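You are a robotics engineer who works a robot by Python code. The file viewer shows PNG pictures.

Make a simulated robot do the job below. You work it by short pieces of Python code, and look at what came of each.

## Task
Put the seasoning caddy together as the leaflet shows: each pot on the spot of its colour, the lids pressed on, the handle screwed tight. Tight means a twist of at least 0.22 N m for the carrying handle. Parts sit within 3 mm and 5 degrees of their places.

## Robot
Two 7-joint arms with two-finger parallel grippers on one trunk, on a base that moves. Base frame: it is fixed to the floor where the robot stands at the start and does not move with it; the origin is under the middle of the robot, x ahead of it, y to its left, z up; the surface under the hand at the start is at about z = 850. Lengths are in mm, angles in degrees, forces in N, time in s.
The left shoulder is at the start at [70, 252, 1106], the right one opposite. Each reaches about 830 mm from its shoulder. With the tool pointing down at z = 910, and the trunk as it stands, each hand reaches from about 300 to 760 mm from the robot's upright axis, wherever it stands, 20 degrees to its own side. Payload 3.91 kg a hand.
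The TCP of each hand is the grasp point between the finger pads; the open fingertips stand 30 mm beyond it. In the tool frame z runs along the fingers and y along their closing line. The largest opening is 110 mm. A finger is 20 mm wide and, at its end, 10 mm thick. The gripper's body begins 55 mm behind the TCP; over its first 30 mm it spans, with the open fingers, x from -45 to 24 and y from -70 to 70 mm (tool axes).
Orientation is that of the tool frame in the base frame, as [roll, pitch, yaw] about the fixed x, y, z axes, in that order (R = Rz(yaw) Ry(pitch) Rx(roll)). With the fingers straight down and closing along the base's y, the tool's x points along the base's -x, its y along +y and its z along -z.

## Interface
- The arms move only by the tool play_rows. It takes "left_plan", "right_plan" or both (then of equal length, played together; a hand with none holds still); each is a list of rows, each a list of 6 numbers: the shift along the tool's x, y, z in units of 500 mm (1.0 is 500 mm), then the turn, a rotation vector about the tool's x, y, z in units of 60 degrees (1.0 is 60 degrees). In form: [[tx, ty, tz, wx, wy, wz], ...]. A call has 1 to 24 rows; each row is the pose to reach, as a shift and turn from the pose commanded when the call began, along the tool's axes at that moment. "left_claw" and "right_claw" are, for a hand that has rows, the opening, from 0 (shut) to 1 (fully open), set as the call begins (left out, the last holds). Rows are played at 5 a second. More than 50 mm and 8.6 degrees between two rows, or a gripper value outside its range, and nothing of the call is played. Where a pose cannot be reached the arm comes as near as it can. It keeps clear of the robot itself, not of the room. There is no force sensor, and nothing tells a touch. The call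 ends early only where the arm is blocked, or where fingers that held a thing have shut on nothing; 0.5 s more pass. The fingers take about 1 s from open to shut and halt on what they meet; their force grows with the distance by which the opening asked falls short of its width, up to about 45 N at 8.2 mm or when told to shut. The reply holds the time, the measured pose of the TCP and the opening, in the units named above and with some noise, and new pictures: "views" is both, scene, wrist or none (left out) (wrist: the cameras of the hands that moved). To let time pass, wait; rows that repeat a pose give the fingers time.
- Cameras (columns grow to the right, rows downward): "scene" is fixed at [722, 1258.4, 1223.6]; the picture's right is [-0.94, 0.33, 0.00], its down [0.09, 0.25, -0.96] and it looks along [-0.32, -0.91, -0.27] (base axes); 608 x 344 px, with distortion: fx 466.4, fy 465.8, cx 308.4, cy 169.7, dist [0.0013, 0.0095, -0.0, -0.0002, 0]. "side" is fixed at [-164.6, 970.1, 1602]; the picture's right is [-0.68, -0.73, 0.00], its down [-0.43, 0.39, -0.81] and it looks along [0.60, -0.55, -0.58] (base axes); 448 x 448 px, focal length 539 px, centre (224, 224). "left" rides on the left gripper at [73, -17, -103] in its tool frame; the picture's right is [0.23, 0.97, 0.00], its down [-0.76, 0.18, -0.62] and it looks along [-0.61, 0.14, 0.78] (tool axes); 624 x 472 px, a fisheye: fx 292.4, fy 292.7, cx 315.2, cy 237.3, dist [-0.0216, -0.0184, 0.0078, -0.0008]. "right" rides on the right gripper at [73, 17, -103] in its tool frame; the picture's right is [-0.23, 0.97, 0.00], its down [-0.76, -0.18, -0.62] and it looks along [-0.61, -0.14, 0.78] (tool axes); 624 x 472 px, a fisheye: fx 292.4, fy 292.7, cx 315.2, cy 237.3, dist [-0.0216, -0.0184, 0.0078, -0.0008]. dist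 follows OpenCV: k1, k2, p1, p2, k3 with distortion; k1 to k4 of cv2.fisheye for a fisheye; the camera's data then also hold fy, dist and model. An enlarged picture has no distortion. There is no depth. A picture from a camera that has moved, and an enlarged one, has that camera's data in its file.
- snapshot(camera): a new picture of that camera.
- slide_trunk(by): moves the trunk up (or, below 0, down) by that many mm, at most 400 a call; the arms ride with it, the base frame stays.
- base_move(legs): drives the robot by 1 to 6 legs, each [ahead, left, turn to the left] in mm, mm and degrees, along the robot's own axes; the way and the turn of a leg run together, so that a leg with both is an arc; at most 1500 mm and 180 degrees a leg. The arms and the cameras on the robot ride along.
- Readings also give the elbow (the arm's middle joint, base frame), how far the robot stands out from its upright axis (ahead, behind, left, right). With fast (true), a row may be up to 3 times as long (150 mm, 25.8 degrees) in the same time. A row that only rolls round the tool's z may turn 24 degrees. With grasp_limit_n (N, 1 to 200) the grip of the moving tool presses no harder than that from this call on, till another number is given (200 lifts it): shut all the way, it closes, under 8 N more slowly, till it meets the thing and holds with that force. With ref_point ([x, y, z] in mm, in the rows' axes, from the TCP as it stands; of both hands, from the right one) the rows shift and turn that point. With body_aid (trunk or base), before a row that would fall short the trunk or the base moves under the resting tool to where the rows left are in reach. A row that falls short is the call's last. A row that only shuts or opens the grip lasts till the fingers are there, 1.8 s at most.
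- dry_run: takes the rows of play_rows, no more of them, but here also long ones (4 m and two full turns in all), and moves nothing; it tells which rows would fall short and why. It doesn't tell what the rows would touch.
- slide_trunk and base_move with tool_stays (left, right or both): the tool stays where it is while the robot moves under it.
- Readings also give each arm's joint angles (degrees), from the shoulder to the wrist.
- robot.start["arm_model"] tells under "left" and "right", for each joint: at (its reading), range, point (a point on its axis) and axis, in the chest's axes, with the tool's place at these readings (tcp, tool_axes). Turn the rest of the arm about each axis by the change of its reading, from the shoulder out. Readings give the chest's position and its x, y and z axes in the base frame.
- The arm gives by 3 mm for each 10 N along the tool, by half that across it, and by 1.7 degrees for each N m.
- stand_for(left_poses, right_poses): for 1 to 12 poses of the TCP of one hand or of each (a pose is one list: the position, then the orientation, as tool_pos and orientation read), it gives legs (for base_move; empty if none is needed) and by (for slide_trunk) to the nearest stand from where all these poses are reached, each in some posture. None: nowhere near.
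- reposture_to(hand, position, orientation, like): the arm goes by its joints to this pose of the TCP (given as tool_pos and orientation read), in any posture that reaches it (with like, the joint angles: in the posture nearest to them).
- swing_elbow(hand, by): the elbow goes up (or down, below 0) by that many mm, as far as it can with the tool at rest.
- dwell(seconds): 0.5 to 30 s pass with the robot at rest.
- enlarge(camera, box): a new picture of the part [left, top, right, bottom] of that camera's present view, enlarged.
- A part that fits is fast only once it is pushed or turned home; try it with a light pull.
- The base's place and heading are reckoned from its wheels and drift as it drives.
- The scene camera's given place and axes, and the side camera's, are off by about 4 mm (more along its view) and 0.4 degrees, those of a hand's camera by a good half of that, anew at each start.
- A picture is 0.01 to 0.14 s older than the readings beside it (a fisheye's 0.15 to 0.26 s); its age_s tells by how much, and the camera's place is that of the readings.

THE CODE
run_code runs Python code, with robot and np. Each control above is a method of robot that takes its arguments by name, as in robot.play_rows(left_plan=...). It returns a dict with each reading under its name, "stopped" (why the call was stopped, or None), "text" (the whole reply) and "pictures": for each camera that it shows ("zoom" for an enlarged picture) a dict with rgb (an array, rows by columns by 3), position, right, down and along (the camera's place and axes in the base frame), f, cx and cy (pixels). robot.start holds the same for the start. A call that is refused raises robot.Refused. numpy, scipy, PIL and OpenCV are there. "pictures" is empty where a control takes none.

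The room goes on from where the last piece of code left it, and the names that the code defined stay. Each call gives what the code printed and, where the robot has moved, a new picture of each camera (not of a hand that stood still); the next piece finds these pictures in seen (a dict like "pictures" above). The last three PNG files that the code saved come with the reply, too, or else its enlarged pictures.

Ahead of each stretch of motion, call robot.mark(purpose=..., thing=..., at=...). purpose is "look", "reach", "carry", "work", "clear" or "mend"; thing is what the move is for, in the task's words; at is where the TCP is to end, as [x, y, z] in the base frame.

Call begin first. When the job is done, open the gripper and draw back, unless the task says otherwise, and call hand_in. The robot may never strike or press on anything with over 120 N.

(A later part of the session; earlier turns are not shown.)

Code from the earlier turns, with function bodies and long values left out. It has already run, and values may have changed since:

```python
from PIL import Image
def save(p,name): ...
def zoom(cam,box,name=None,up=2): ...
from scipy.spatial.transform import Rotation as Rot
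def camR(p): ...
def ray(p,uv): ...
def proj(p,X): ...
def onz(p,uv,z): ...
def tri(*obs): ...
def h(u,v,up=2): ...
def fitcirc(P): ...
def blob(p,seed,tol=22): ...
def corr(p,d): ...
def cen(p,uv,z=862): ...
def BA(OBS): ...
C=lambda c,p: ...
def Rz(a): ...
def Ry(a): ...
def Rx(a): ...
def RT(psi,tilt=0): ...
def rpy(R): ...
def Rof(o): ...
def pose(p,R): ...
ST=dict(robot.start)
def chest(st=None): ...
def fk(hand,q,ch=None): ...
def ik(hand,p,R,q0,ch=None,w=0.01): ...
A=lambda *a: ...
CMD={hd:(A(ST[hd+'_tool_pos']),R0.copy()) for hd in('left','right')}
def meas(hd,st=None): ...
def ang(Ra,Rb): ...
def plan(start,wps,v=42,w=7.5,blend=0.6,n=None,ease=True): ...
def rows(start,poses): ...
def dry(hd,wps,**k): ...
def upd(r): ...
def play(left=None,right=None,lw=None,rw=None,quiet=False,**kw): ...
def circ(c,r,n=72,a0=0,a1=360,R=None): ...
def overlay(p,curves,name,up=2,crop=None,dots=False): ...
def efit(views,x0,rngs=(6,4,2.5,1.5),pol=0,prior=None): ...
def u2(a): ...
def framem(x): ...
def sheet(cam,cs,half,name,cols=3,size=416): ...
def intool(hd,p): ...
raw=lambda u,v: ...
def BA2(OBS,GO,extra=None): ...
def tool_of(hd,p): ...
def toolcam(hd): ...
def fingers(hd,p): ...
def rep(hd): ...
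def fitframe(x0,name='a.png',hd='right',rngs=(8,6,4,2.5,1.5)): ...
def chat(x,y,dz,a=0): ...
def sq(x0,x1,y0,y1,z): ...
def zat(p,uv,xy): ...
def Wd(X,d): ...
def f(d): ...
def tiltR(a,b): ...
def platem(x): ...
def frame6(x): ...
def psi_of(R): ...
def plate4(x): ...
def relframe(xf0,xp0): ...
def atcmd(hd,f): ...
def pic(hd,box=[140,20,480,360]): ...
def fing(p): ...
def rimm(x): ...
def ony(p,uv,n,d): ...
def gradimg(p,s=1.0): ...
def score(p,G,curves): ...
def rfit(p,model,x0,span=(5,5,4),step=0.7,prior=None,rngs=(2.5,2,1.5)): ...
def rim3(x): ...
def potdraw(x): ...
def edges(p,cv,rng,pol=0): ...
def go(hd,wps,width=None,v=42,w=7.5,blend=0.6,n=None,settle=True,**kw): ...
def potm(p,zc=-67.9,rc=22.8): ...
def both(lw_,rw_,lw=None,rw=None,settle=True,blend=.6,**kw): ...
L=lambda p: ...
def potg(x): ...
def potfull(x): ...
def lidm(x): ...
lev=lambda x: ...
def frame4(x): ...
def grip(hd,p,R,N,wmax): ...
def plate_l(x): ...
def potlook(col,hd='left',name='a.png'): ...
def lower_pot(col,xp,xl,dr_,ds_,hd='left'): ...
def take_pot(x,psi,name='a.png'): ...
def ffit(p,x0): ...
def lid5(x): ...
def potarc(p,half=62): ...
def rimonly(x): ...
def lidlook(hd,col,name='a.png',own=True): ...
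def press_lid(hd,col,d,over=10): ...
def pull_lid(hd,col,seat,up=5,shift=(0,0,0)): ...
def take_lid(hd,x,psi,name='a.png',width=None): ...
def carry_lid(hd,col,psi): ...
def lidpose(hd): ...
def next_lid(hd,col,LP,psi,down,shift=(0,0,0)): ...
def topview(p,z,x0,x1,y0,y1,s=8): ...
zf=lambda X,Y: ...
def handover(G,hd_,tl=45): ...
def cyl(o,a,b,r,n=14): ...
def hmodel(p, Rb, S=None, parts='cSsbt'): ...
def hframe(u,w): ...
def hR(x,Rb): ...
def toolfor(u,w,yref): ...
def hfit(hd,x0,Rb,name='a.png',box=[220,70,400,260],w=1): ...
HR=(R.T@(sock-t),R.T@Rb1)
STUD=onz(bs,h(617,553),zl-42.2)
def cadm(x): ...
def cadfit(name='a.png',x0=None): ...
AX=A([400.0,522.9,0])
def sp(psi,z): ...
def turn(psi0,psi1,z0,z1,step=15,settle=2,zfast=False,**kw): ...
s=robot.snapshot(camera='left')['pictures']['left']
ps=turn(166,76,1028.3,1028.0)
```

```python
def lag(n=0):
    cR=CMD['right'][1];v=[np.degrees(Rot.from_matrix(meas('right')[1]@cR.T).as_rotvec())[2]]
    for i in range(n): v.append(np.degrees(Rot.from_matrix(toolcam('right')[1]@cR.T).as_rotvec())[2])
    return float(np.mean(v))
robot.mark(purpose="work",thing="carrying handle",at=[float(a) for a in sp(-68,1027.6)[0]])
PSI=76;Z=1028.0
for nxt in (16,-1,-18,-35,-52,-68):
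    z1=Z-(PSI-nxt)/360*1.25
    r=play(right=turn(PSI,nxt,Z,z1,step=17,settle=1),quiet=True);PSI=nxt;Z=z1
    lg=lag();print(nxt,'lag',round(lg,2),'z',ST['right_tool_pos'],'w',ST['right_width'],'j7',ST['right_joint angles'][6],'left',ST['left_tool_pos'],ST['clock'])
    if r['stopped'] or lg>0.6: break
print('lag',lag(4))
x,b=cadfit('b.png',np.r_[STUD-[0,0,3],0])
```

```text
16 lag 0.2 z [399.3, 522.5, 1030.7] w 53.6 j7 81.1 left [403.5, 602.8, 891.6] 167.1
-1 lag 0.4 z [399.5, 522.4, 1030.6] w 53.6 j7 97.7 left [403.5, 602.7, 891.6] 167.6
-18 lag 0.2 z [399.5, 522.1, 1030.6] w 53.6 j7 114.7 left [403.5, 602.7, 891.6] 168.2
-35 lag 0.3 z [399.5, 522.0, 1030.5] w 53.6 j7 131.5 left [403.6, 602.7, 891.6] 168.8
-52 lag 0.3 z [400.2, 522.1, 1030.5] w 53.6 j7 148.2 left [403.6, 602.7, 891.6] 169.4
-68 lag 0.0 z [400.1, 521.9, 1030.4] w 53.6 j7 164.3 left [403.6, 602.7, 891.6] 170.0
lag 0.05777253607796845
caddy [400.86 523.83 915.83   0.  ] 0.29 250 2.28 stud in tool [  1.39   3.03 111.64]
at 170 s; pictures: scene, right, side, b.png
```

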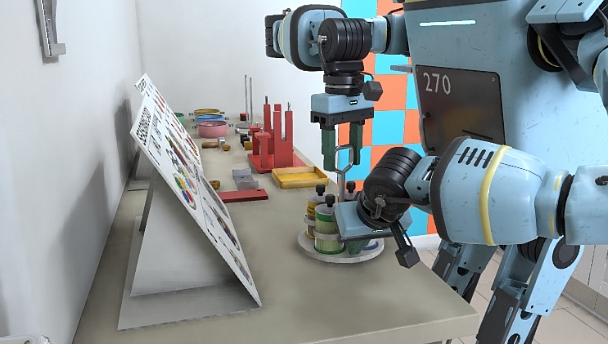

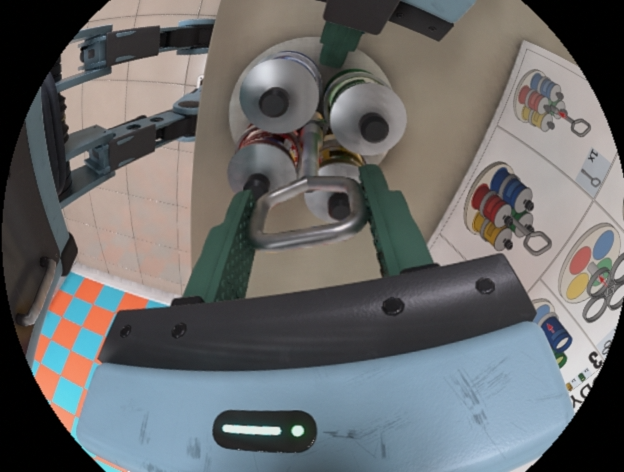

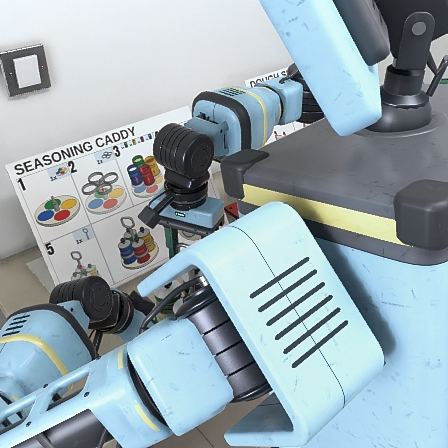

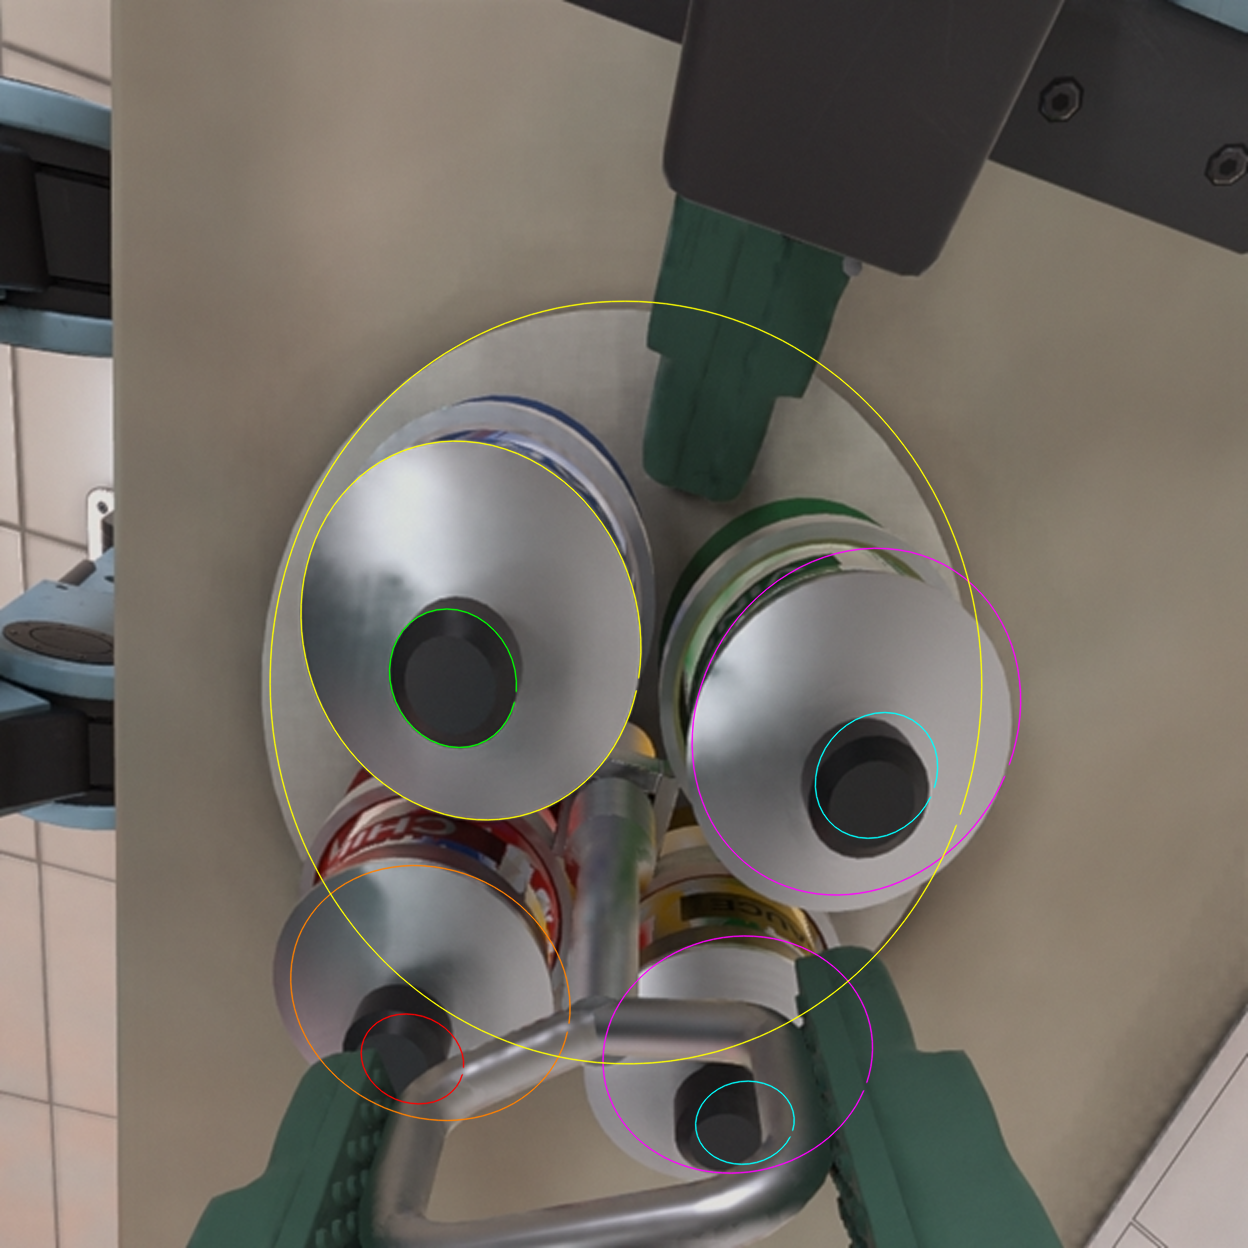

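```python
def cadm6(x):
    R=Rot.from_rotvec(np.radians([x[4],x[5],0])).as_matrix();c=A(x[:3])
    out=[]
    for cur in cadm(np.r_[0,0,0,x[3]]): out.append(A(cur)@R.T+c)
    return out
def cad6(name='b.png',z=-3,yaws=(-6,-4,-2,0,2)):
    b=pic('right',[200,10,430,240]);best=None
    for yw in yaws:
        o=rfit(b,cadm,np.r_[STUD+[0.3,0.5,z],yw],span=(2.25,2.25,2),step=.75)
        if best is None or o[3]>best[3]: best=o
    x,e,n=efit([(b,cadm6)],np.r_[best[0],0,0],rngs=(2,1.5))
    overlay(b,cadm6(x),name);t,R=b['tool']
    print('caddy4',best[0],best[1:],'in tool',R.T@(best[0][:3]-t),'\ncaddy6',x,e,n,'stud in tool',R.T@(x[:3]-t),'age',b.get('age_s'));return x,b
x,b=cad6()
zoom('scene',[280,120,420,275],'a.png',up=1)
print(lag(6))
```

```text
caddy4 [399.15 522.42 915.88  -2.91] (0.22, 493, np.float64(3.53)) in tool [  0.73   0.92 111.62] 
caddy6 [399.14 522.41 915.89  -2.9   -0.04   0.13] 0.13 499 stud in tool [  0.72   0.9  111.61] age 0.186
0.06189914579782235
at 170 s; pictures: b.png, a.png
```

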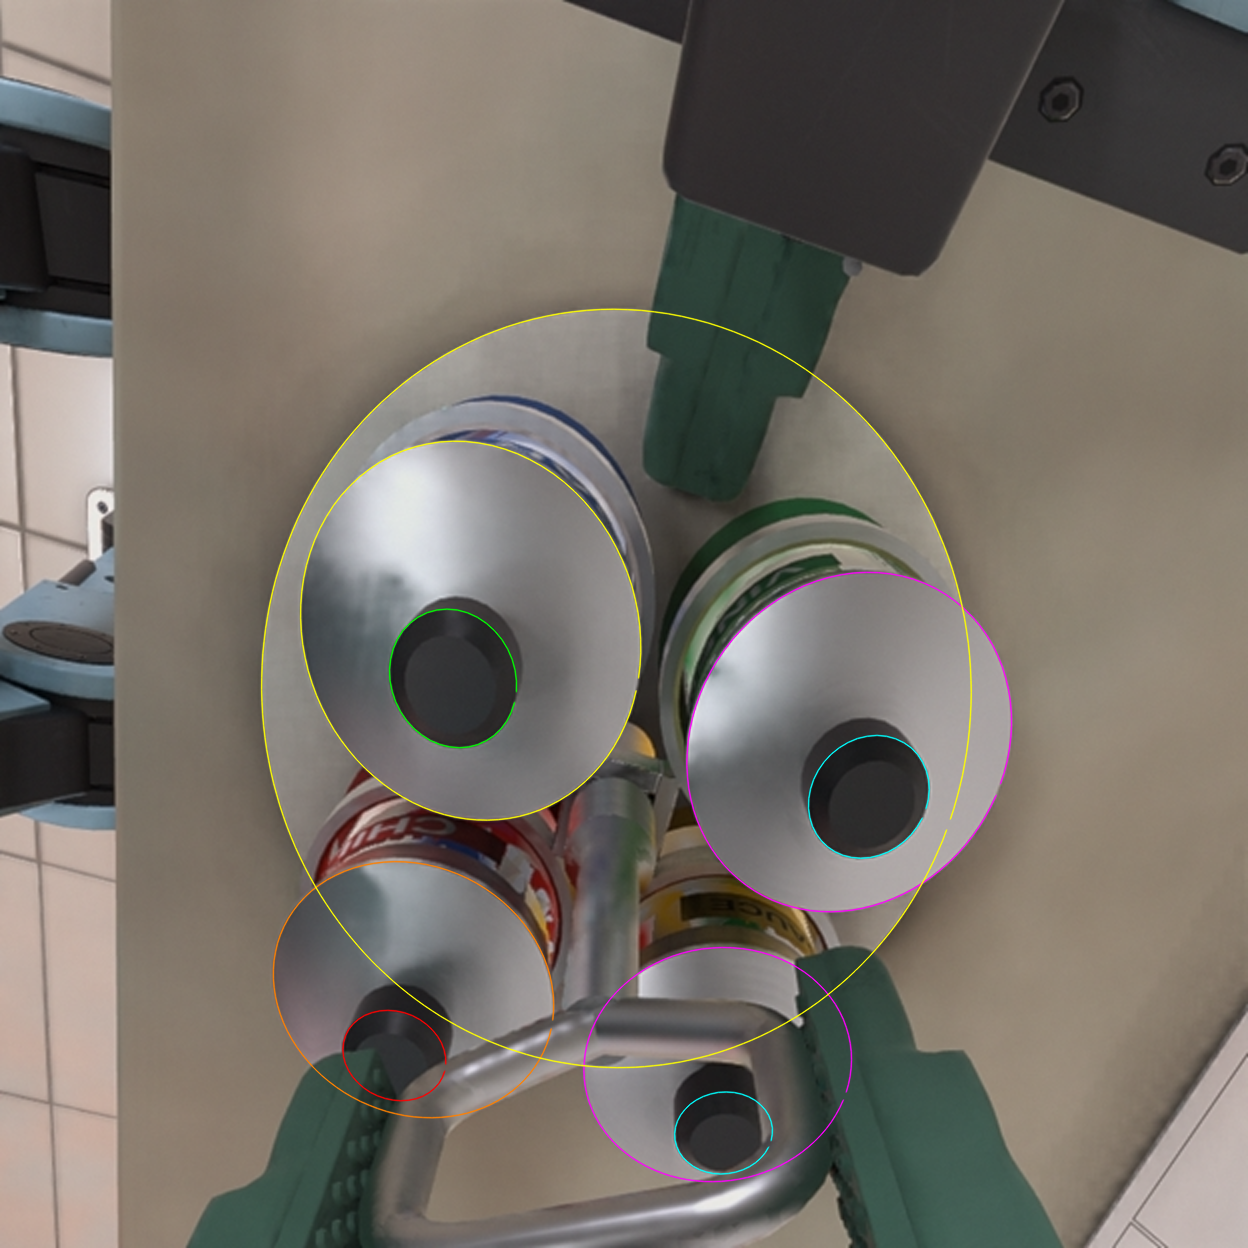

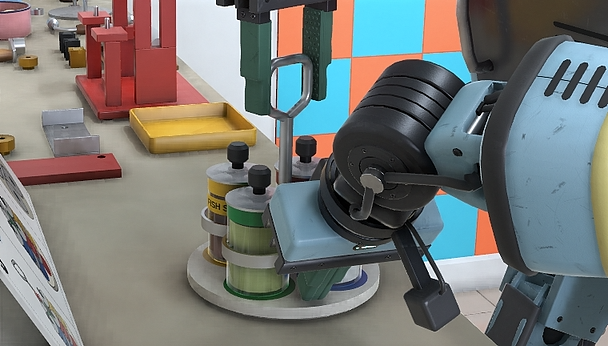

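```python
s2=robot.snapshot(camera='left')['pictures']['left']
import cv2
a=s['rgb'][130:300,180:420];b_=s2['rgb'][130:300,180:420]
im=np.vstack([a,b_]);Image.fromarray(im).resize((240*4,340*4),Image.LANCZOS).save('a.png')
def shift(i0,i1,box):
    l,t,r_,b2=box;g0=cv2.cvtColor(i0[t:b2,l:r_],cv2.COLOR_RGB2GRAY).astype(np.float32);g1=cv2.cvtColor(i1[t:b2,l:r_],cv2.COLOR_RGB2GRAY).astype(np.float32)
    W=np.eye(2,3,dtype=np.float32);cc,W=cv2.findTransformECC(g0,g1,W,cv2.MOTION_TRANSLATION);return W[:,2],cc
for box in ([212,246,272,276],[195,160,260,240],[350,185,405,265]): print(shift(s['rgb'],s2['rgb'],box))
SL0=s
```

```text
(array([-0.05, -0.12], dtype=float32), 0.9959195933111243)
(array([ 0.08, -0.18], dtype=float32), 0.9921402159875997)
(array([-0.07, -0.01], dtype=float32), 0.9973138864383576)
at 170 s; pictures: a.png
```

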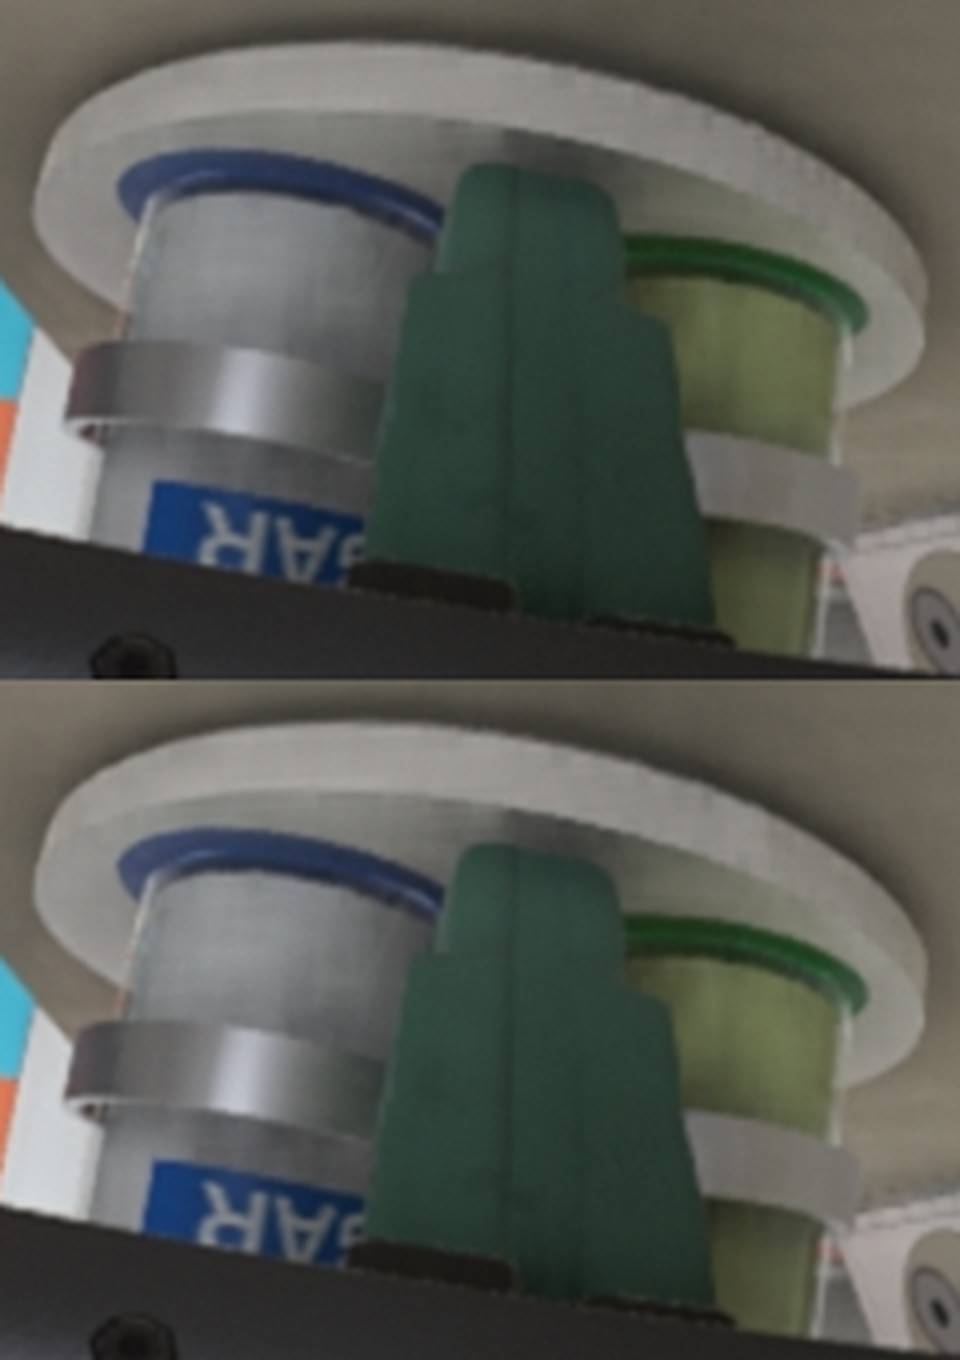

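```python
AX=A([400.1,522.85,0])
def sp(psi,z): 
    R=RT(psi);p=AX-R@A([0.2,0.1,0]);p[2]=z;return (p,R)
def spin(psis,zs,width=None,**kw):
    global PSI,Z
    p0,R0_=CMD['right'];rw=[]
    for ps_,z_ in zip(psis,zs):
        p,R=sp(ps_,z_);rw.append([float(a) for a in np.r_[R0_.T@(p-p0)/500,0,0,-(ps_-PSI)/60]])
    if width is not None: kw['right_claw']=width/110
    r=robot.play_rows(right_plan=rw,**kw);upd(r);CMD['right']=(p,R);PSI=psis[-1];Z=zs[-1]
    if r['stopped']: print('STOPPED',r['stopped'],r['text'])
    return r
TOT=324;ZH=1030.5   # total turn so far, unloaded tool height
def rewind():
    robot.mark(purpose="reach",thing="carrying handle",at=[float(a) for a in sp(PSI+180,ZH)[0]])
    r=spin([PSI],[ZH],width=74)
    if ST['right_width']<68: r=spin([PSI],[ZH],width=74)
    assert ST['right_width']>68,ST['right_width']
    w_=np.r_[0.5,np.ones(7),0.5];ps_=PSI+180*np.cumsum(w_)/w_.sum()
    r=spin(list(ps_),[ZH]*len(ps_));assert not r['stopped'];rep('right')
rewind()
xs,Rh_,e,b=hfit('right',A([400.1,522.85,904]),RT(PSI)@HR[1],name='b.png')
```

```text
right read [ 401.5  522.8 1029.8] err [ 1.38 -0.27 -0.7 ] [ 0.22 -0.02  0.1 ] | cam err [ 0.81 -0.91 -0.13] [0.35 0.05 0.01]
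   w 74.2 q [103.   7. -92. 104.  89. -88. -15.] elbow [ 408.  213. 1230.] t 173.6
handle [399.42 523.24 903.47   0.23  -0.59  -0.04] 0.27 188 3.41 socket in tool [  0.19   0.79 127.03] grip pt [-0.35  0.84 15.03] width dir [ 0. -1. -0.]
at 174 s; pictures: scene, right, side, b.png
```

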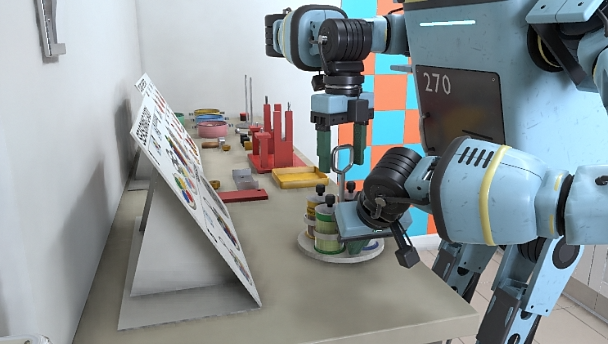

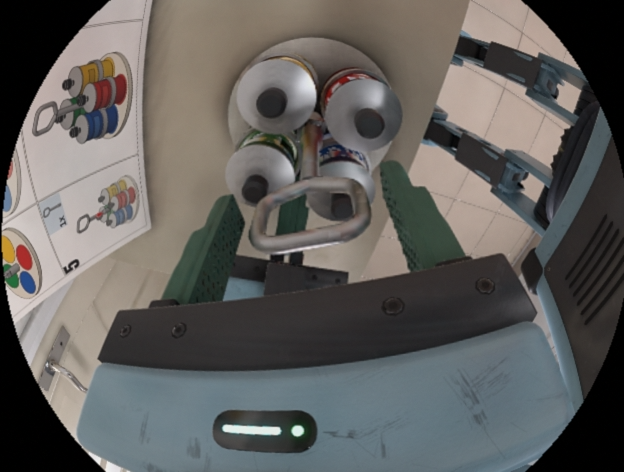

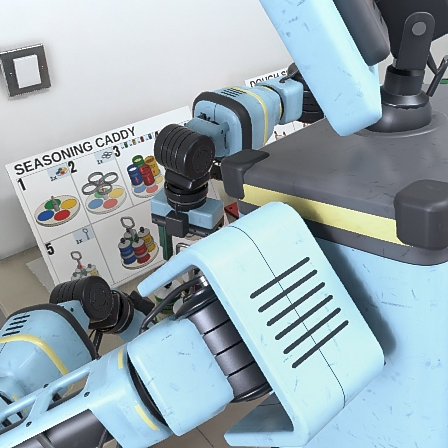

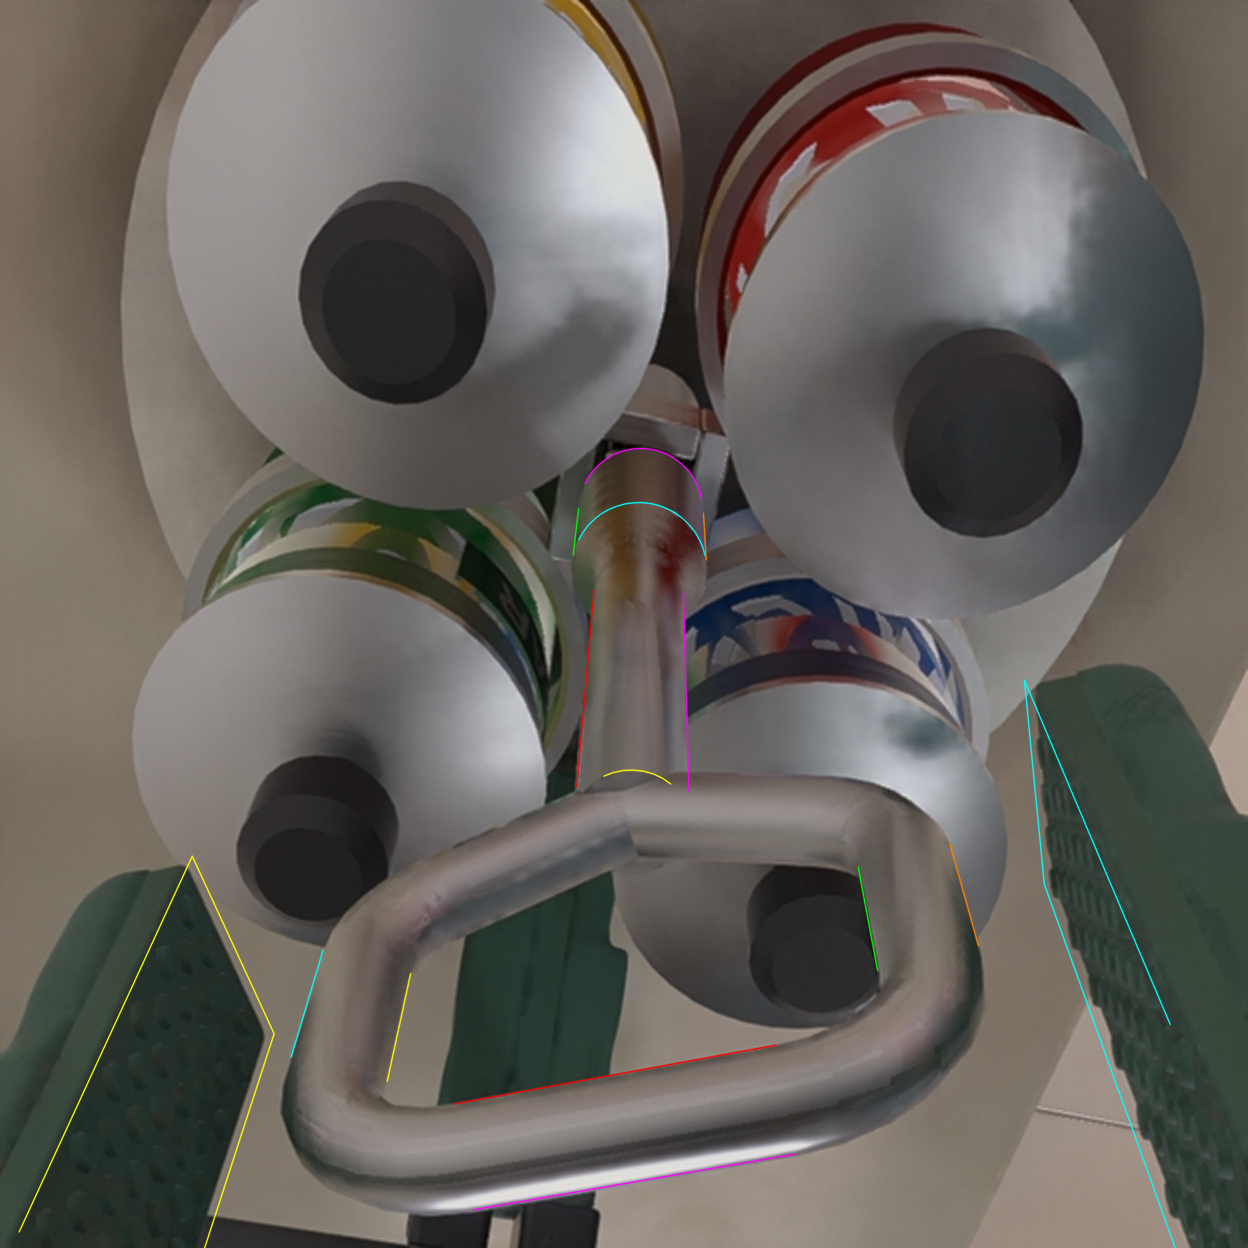

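```python
AX=A([399.8,522.9,0])
def cadmoved():
    s2=robot.snapshot(camera='left')['pictures']['left']
    try: return shift(SL0['rgb'],s2['rgb'],[195,160,260,240])[0]
    except Exception: return A([99,99])
def stroke(step=18):
    global TOT,ZH
    robot.mark(purpose="work",thing="carrying handle",at=[float(a) for a in sp(-68,ZH-1.6)[0]])
    r=spin([PSI],[ZH],width=0,grasp_limit_n=45)
    if ST['right_width']>54.5: r=spin([PSI],[ZH],width=0,grasp_limit_n=45)
    print('grip',ST['right_width'],lag(),ST['clock']);assert 50<ST['right_width']<56
    while PSI>-67.9:
        d=min(step,PSI+68);ZH-=d/360*1.25;TOT+=d
        r=spin([PSI-d]*2,[ZH-1.2]*2)
        lg=lag(2);print(TOT,PSI,'lag',round(lg,2),'p',ST['right_tool_pos'],'w',ST['right_width'],'j7',ST['right_joint angles'][6],'left',ST['left_tool_pos'],ST['clock'])
        if r['stopped'] or lg>0.55: return True
    return False
tight=stroke();print(tight,lag(5),cadmoved())
x,b=cad6(z=-1)
```

```text
grip 53.6 0.19973769291649718 174.6
342 94.0 lag 0.12 p [400.3, 524.2, 1029.6] w 53.4 j7 2.6 left [403.6, 602.7, 891.6] 175.3
360 76.0 lag 0.13 p [400.5, 524.1, 1029.6] w 53.4 j7 20.6 left [403.6, 602.7, 891.6] 175.9
378 58.0 lag 0.13 p [400.6, 523.9, 1029.5] w 53.4 j7 38.7 left [403.6, 602.7, 891.6] 176.6
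396 40.0 lag 0.09 p [399.5, 521.7, 1029.7] w 53.4 j7 56.6 left [403.6, 602.7, 891.6] 177.2
414 22.0 lag 0.18 p [399.6, 521.6, 1029.6] w 53.4 j7 74.6 left [403.6, 602.7, 891.6] 177.8
432 4.0 lag 0.07 p [399.5, 521.5, 1029.6] w 53.4 j7 92.8 left [403.6, 602.7, 891.6] 178.5
450 -14.0 lag 0.19 p [399.4, 521.5, 1029.5] w 53.4 j7 110.7 left [403.6, 602.7, 891.6] 179.1
468 -32.0 lag 0.42 p [399.3, 521.7, 1029.5] w 53.4 j7 128.6 left [403.6, 602.7, 891.6] 179.7
486 -50.0 lag 0.06 p [400.0, 521.1, 1029.4] w 53.5 j7 147.1 left [403.6, 602.7, 891.6] 180.4
504 -68.0 lag 0.38 p [399.9, 521.0, 1029.4] w 53.5 j7 164.8 left [403.6, 602.7, 891.6] 180.9
False 0.3690708628420427 [-0.05  0.01]
caddy4 [399.57 523.03 918.78  -4.48] (0.25, 496, np.float64(3.54)) in tool [  0.21  -1.27 109.89] 
caddy6 [399.55 522.99 918.89  -4.47  -0.15   0.15] 0.13 491 stud in tool [  0.18  -1.3  109.78] age 0.21
at 181 s; pictures: scene, right, side, b.png
```

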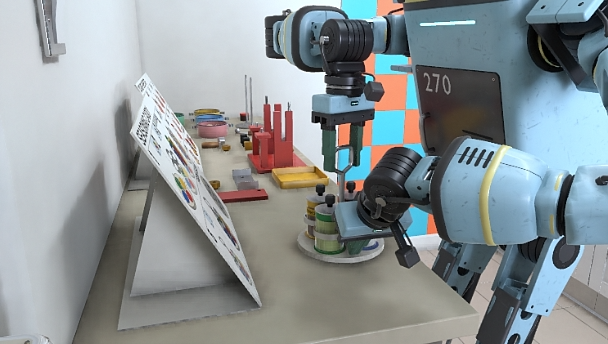

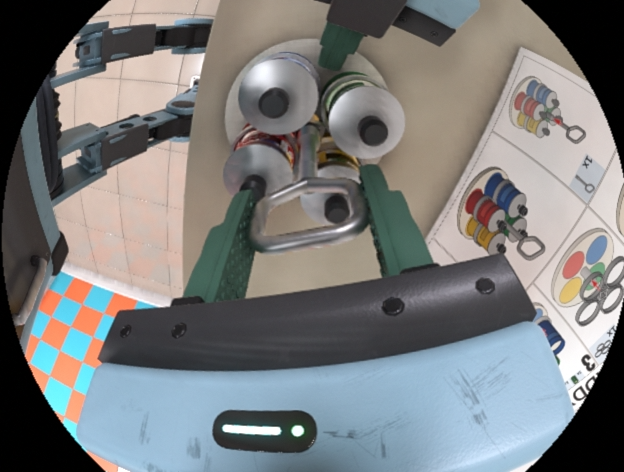

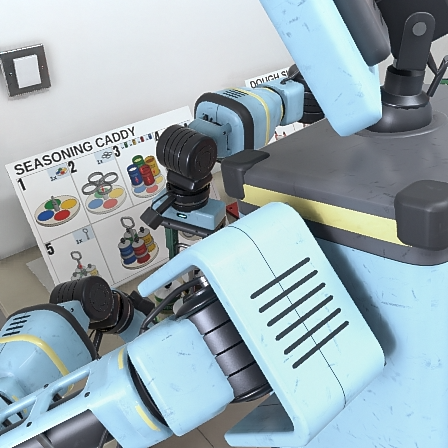

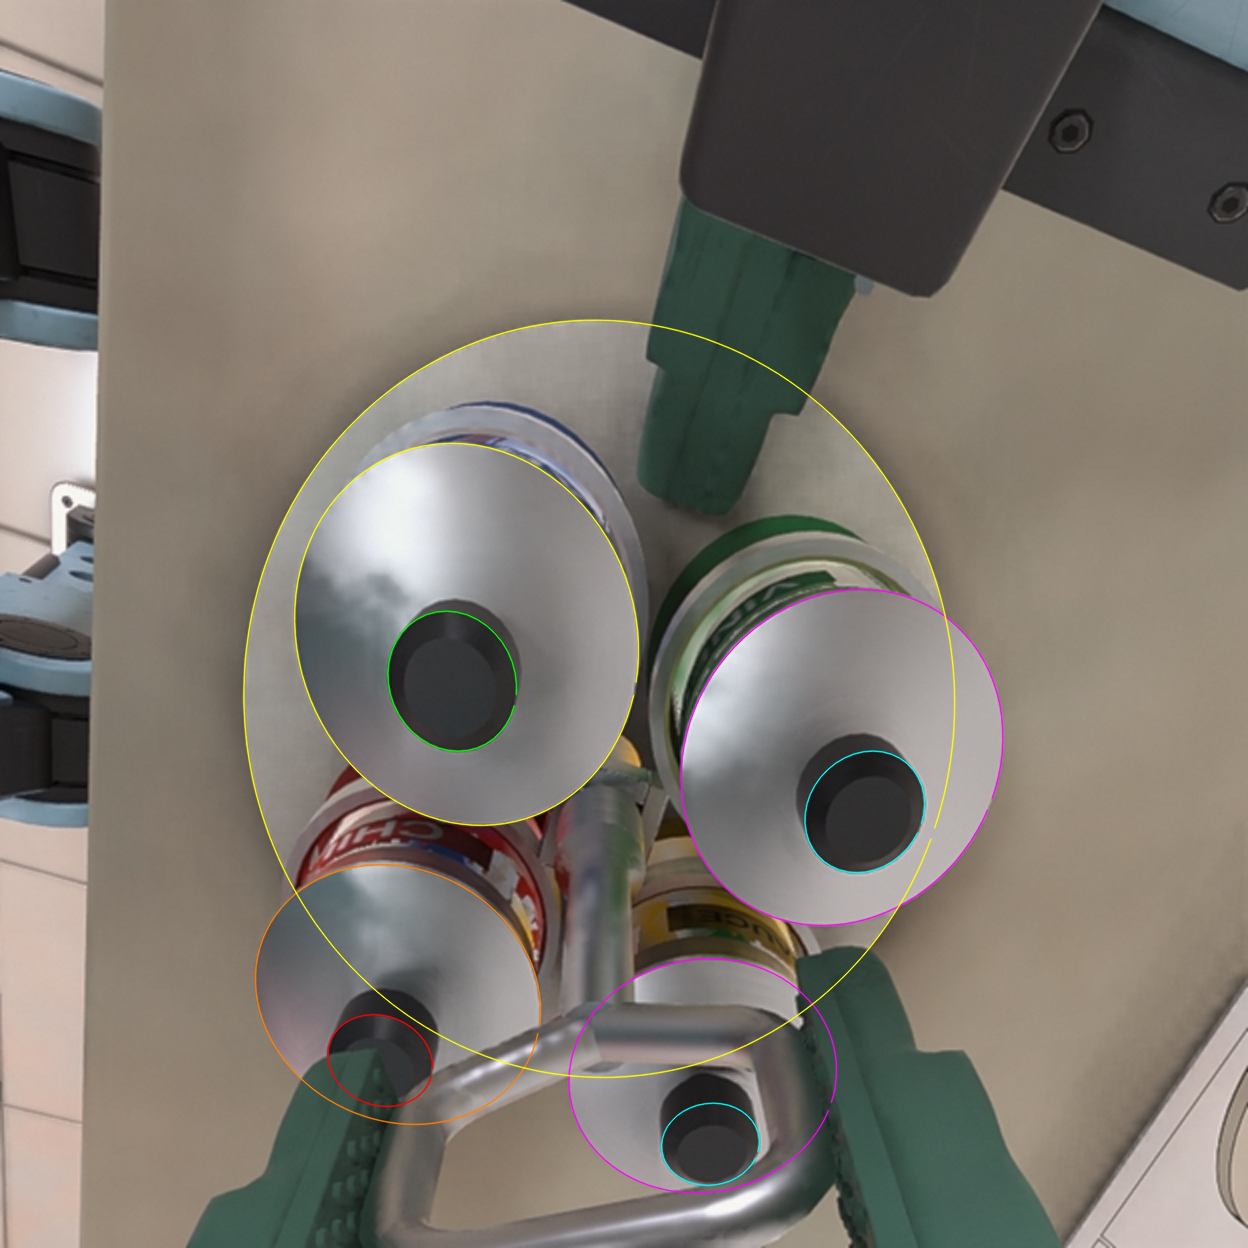

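```python
def stroke(steps=(18,)*10):
    global TOT,ZH
    robot.mark(purpose="work",thing="carrying handle",at=[float(a) for a in sp(-68,ZH-1.6)[0]])
    r=spin([PSI],[ZH],width=0,grasp_limit_n=45)
    if ST['right_width']>54.5: r=spin([PSI],[ZH],width=0,grasp_limit_n=45)
    print('grip',ST['right_width'],lag(),ST['clock']);assert 50<ST['right_width']<56
    for d in steps:
        ZH-=d/360*1.25;TOT+=d
        r=spin([PSI-d]*2,[ZH-1.2]*2)
        lg=lag(2);print(TOT,PSI,'lag',round(lg,2),'p',ST['right_tool_pos'],'w',ST['right_width'],'j7',ST['right_joint angles'][6],'left',ST['left_tool_pos'],ST['clock'])
        if r['stopped'] or lg>0.55: return True
    return False
rewind()
xs,Rh_,e,b=hfit('right',A([400.1,522.85,903.3]),RT(PSI)@HR[1],name='a.png');x,b=cad6(z=0,yaws=(-2,0,2));print('depth on stud',x[2]-xs[2])
tight=stroke((9,)+(19,)*9);print(tight,lag(5),cadmoved())
x,b=cad6(z=-1)
```

```text
right read [ 399.7  521.8 1029.3] err [-0.12 -1.32 -0.58] [ 0.45 -0.03  0.4 ] | cam err [ 0.98 -0.92 -0.91] [ 0.44 -0.01  0.12]
   w 74.5 q [104.   7. -92. 104.  89. -88. -15.] elbow [ 408.  212. 1228.] t 184.3
handle [399.2  523.75 903.33   0.53  -0.68   0.34] 0.32 190 3.52 socket in tool [  0.07   0.75 126.55] grip pt [-0.24  0.98 14.55] width dir [-0. -1. -0.]
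caddy4 [399.13 523.43 919.96   0.08] (0.29, 488, np.float64(3.66)) in tool [  0.22   0.88 109.91] 
caddy6 [399.16 523.52 919.99   0.05   0.38  -0.19] 0.13 547 stud in tool [  0.16   0.82 109.88] age 0.191
depth on stud 16.662777851896067
grip 53.4 0.09930136060456847 185.3
513 103.0 lag 0.11 p [399.3, 523.1, 1028.4] w 53.4 j7 -5.9 left [403.6, 602.7, 891.6] 185.9
532 84.0 lag 0.12 p [399.3, 522.9, 1028.3] w 53.4 j7 13.2 left [403.6, 602.7, 891.6] 186.5
551 65.0 lag 0.3 p [399.3, 523.0, 1028.2] w 53.4 j7 32.0 left [403.6, 602.7, 891.6] 187.0
570 46.0 lag 0.34 p [399.4, 523.0, 1028.1] w 53.4 j7 50.9 left [403.6, 602.7, 891.6] 187.6
589 27.0 lag -0.01 p [399.5, 523.0, 1028.1] w 53.4 j7 70.2 left [403.6, 602.7, 891.6] 188.4
608 8.0 lag -0.03 p [399.6, 523.1, 1028.0] w 53.4 j7 89.0 left [403.6, 602.7, 891.6] 189.0
627 -11.0 lag 0.22 p [399.7, 523.1, 1027.9] w 53.4 j7 107.6 left [403.6, 602.7, 891.6] 189.6
646 -30.0 lag -0.0 p [399.7, 523.0, 1027.9] w 53.4 j7 126.7 left [403.6, 602.7, 891.6] 190.2
665 -49.0 lag -0.05 p [399.1, 522.4, 1028.6] w 53.4 j7 145.5 left [403.6, 602.7, 891.6] 190.8
684 -68.0 lag 0.04 p [399.1, 522.4, 1028.5] w 53.4 j7 164.4 left [403.6, 602.7, 891.6] 191.4
False 0.025496508321365286 [ 0.04 -0.08]
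caddy4 [399.47 522.36 918.85  -4.  ] (0.17, 485, np.float64(3.57)) in tool [  0.01   0.61 109.2 ] 
caddy6 [399.48 522.36 918.92  -3.99  -0.09   0.05] 0.12 485 stud in tool [  0.01   0.61 109.13] age 0.201
at 191 s; pictures: scene, side, a.png, b.png
```

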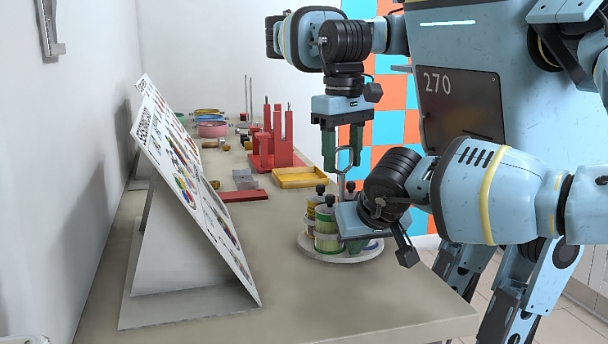

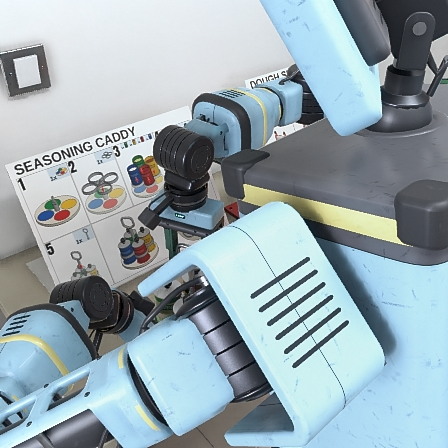

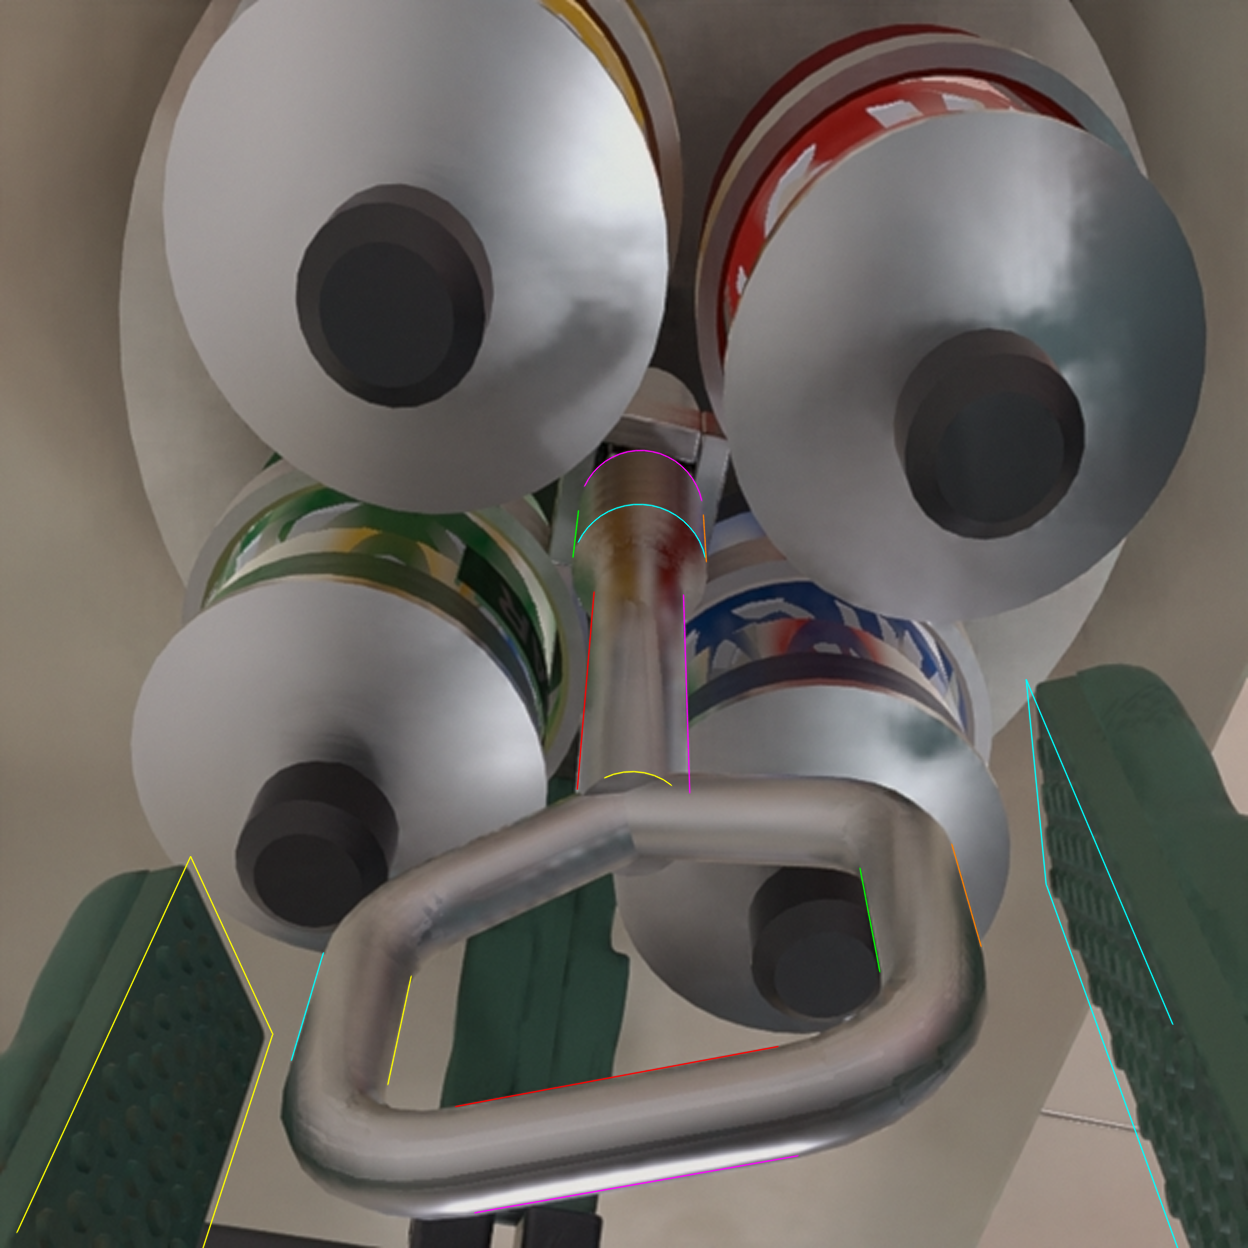

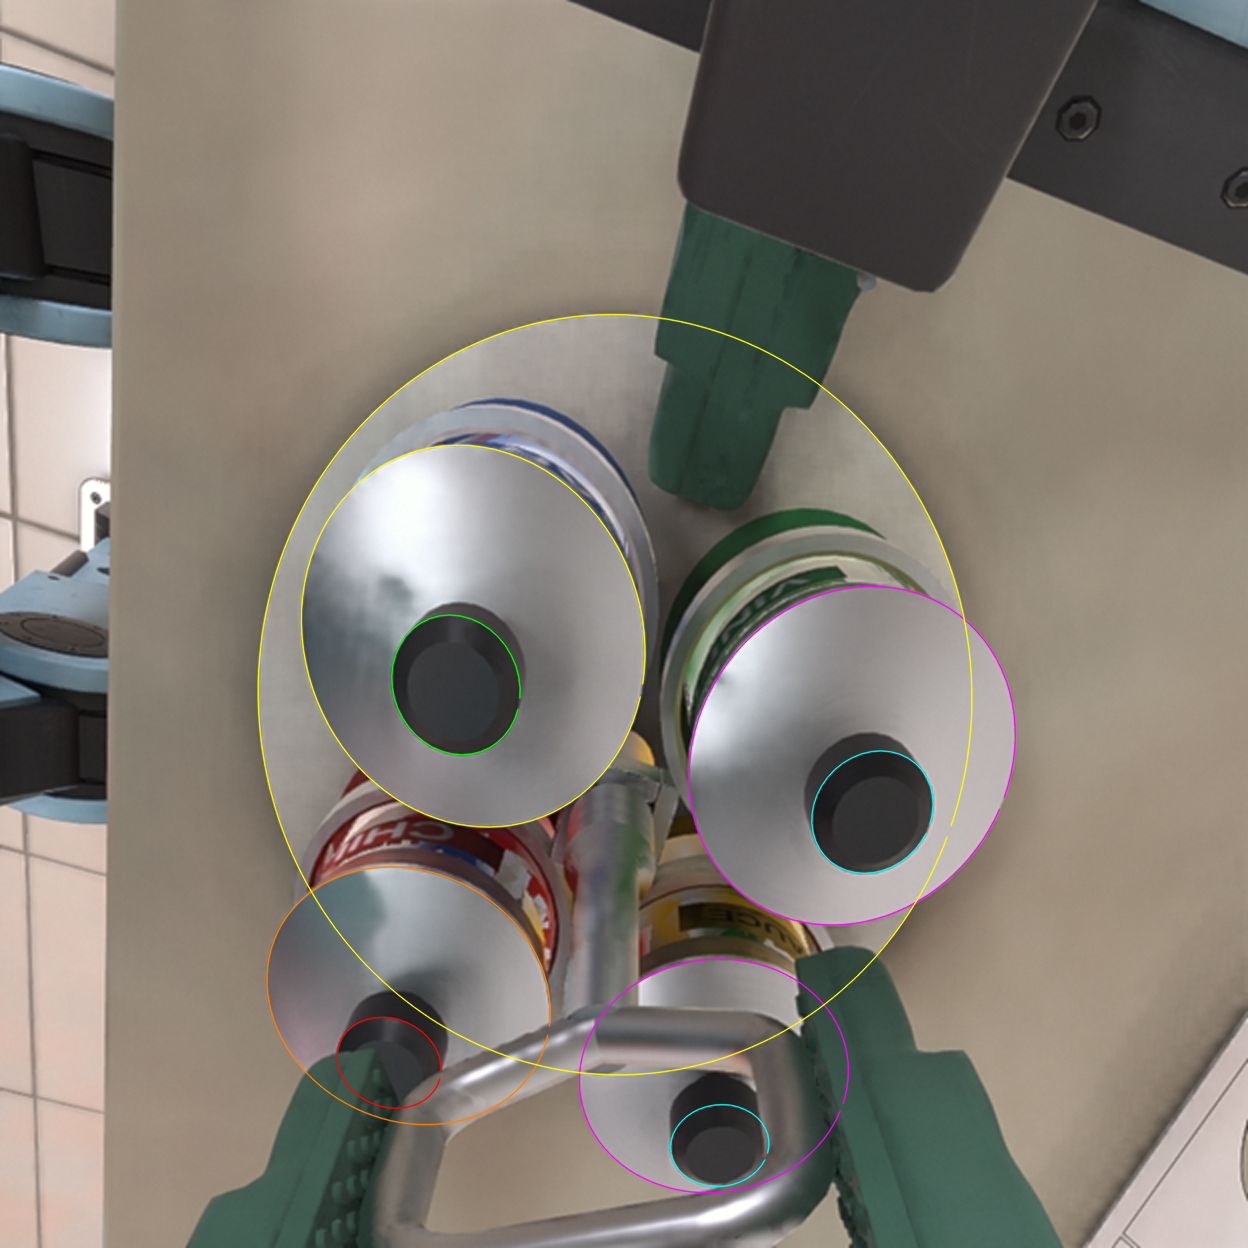

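```python
AX=A([399.5,523.0,0])
rewind()
xs,Rh_,e,b=hfit('right',A([399.6,523.2,902.6]),RT(PSI)@HR[1],name='a.png');x,b=cad6(z=0,yaws=(-2,0,2));print('depth on stud',x[2]-xs[2])
tight=stroke();print(tight,lag(5),cadmoved())
x,b=cad6(z=-1)
import os
os.remove('a.png')
```

```text
right read [ 399.3  522.3 1027.2] err [-0.22 -0.92 -2.05] [ 0.11 -0.28  0.4 ] | cam err [ 1.09 -1.01 -2.15] [ 0.13 -0.31  0.3 ]
   w 74.4 q [104.   7. -92. 104.  89. -88. -15.] elbow [ 406.  217. 1230.] t 194.4
handle [398.74 523.09 903.54   0.16  -0.26   0.81] 0.46 130 2.92 socket in tool [ -0.17   1.47 125.71] grip pt [-0.07  0.41 13.71] width dir [-0.01 -1.    0.01]
caddy4 [399.75 523.08 920.44   0.76] (0.33, 480, np.float64(3.58)) in tool [  0.22   0.45 108.81] 
caddy6 [399.89 523.09 920.4    0.68  -0.01  -0.48] 0.14 541 stud in tool [  0.27   0.31 108.85] age 0.216
depth on stud 16.865098368447207
grip 53.4 0.09999989846080747 195.4
702 94.0 lag 0.11 p [399.4, 522.5, 1028.1] w 53.6 j7 2.4 left [403.6, 602.7, 891.6] 196.0
720 76.0 lag 0.09 p [399.6, 522.6, 1028.0] w 53.6 j7 20.3 left [403.6, 602.7, 891.6] 196.6
738 58.0 lag -0.03 p [399.6, 522.3, 1028.0] w 53.6 j7 38.7 left [403.7, 602.7, 891.6] 197.3
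756 40.0 lag -0.06 p [400.2, 522.1, 1027.9] w 53.6 j7 56.7 left [403.7, 602.7, 891.6] 197.9
774 22.0 lag -0.07 p [400.2, 522.0, 1027.8] w 53.6 j7 74.9 left [403.7, 602.7, 891.6] 198.6
792 4.0 lag 0.15 p [400.2, 521.8, 1027.8] w 53.6 j7 92.5 left [403.6, 602.7, 891.6] 199.1
810 -14.0 lag 0.03 p [400.2, 521.9, 1027.8] w 53.6 j7 110.7 left [403.7, 602.7, 891.6] 199.7
828 -32.0 lag 0.2 p [400.0, 521.6, 1027.7] w 53.6 j7 128.8 left [403.6, 602.7, 891.6] 200.3
846 -50.0 lag -0.08 p [399.9, 521.6, 1027.6] w 53.6 j7 147.2 left [403.7, 602.7, 891.6] 201.0
864 -68.0 lag 0.18 p [399.7, 521.6, 1027.6] w 53.6 j7 165.0 left [403.6, 602.7, 891.6] 201.5
False 0.17042196422195285 [-0.05  0.02]
caddy4 [399.52 522.83 919.86  -7.72] (0.29, 362, np.float64(3.41)) in tool [ -0.12  -1.07 107.56] 
caddy6 [399.49 522.96 919.67  -8.1   -0.23   0.06] 0.13 486 stud in tool [  0.01  -1.06 107.75] age 0.21
at 201 s; pictures: scene, side, b.png
```

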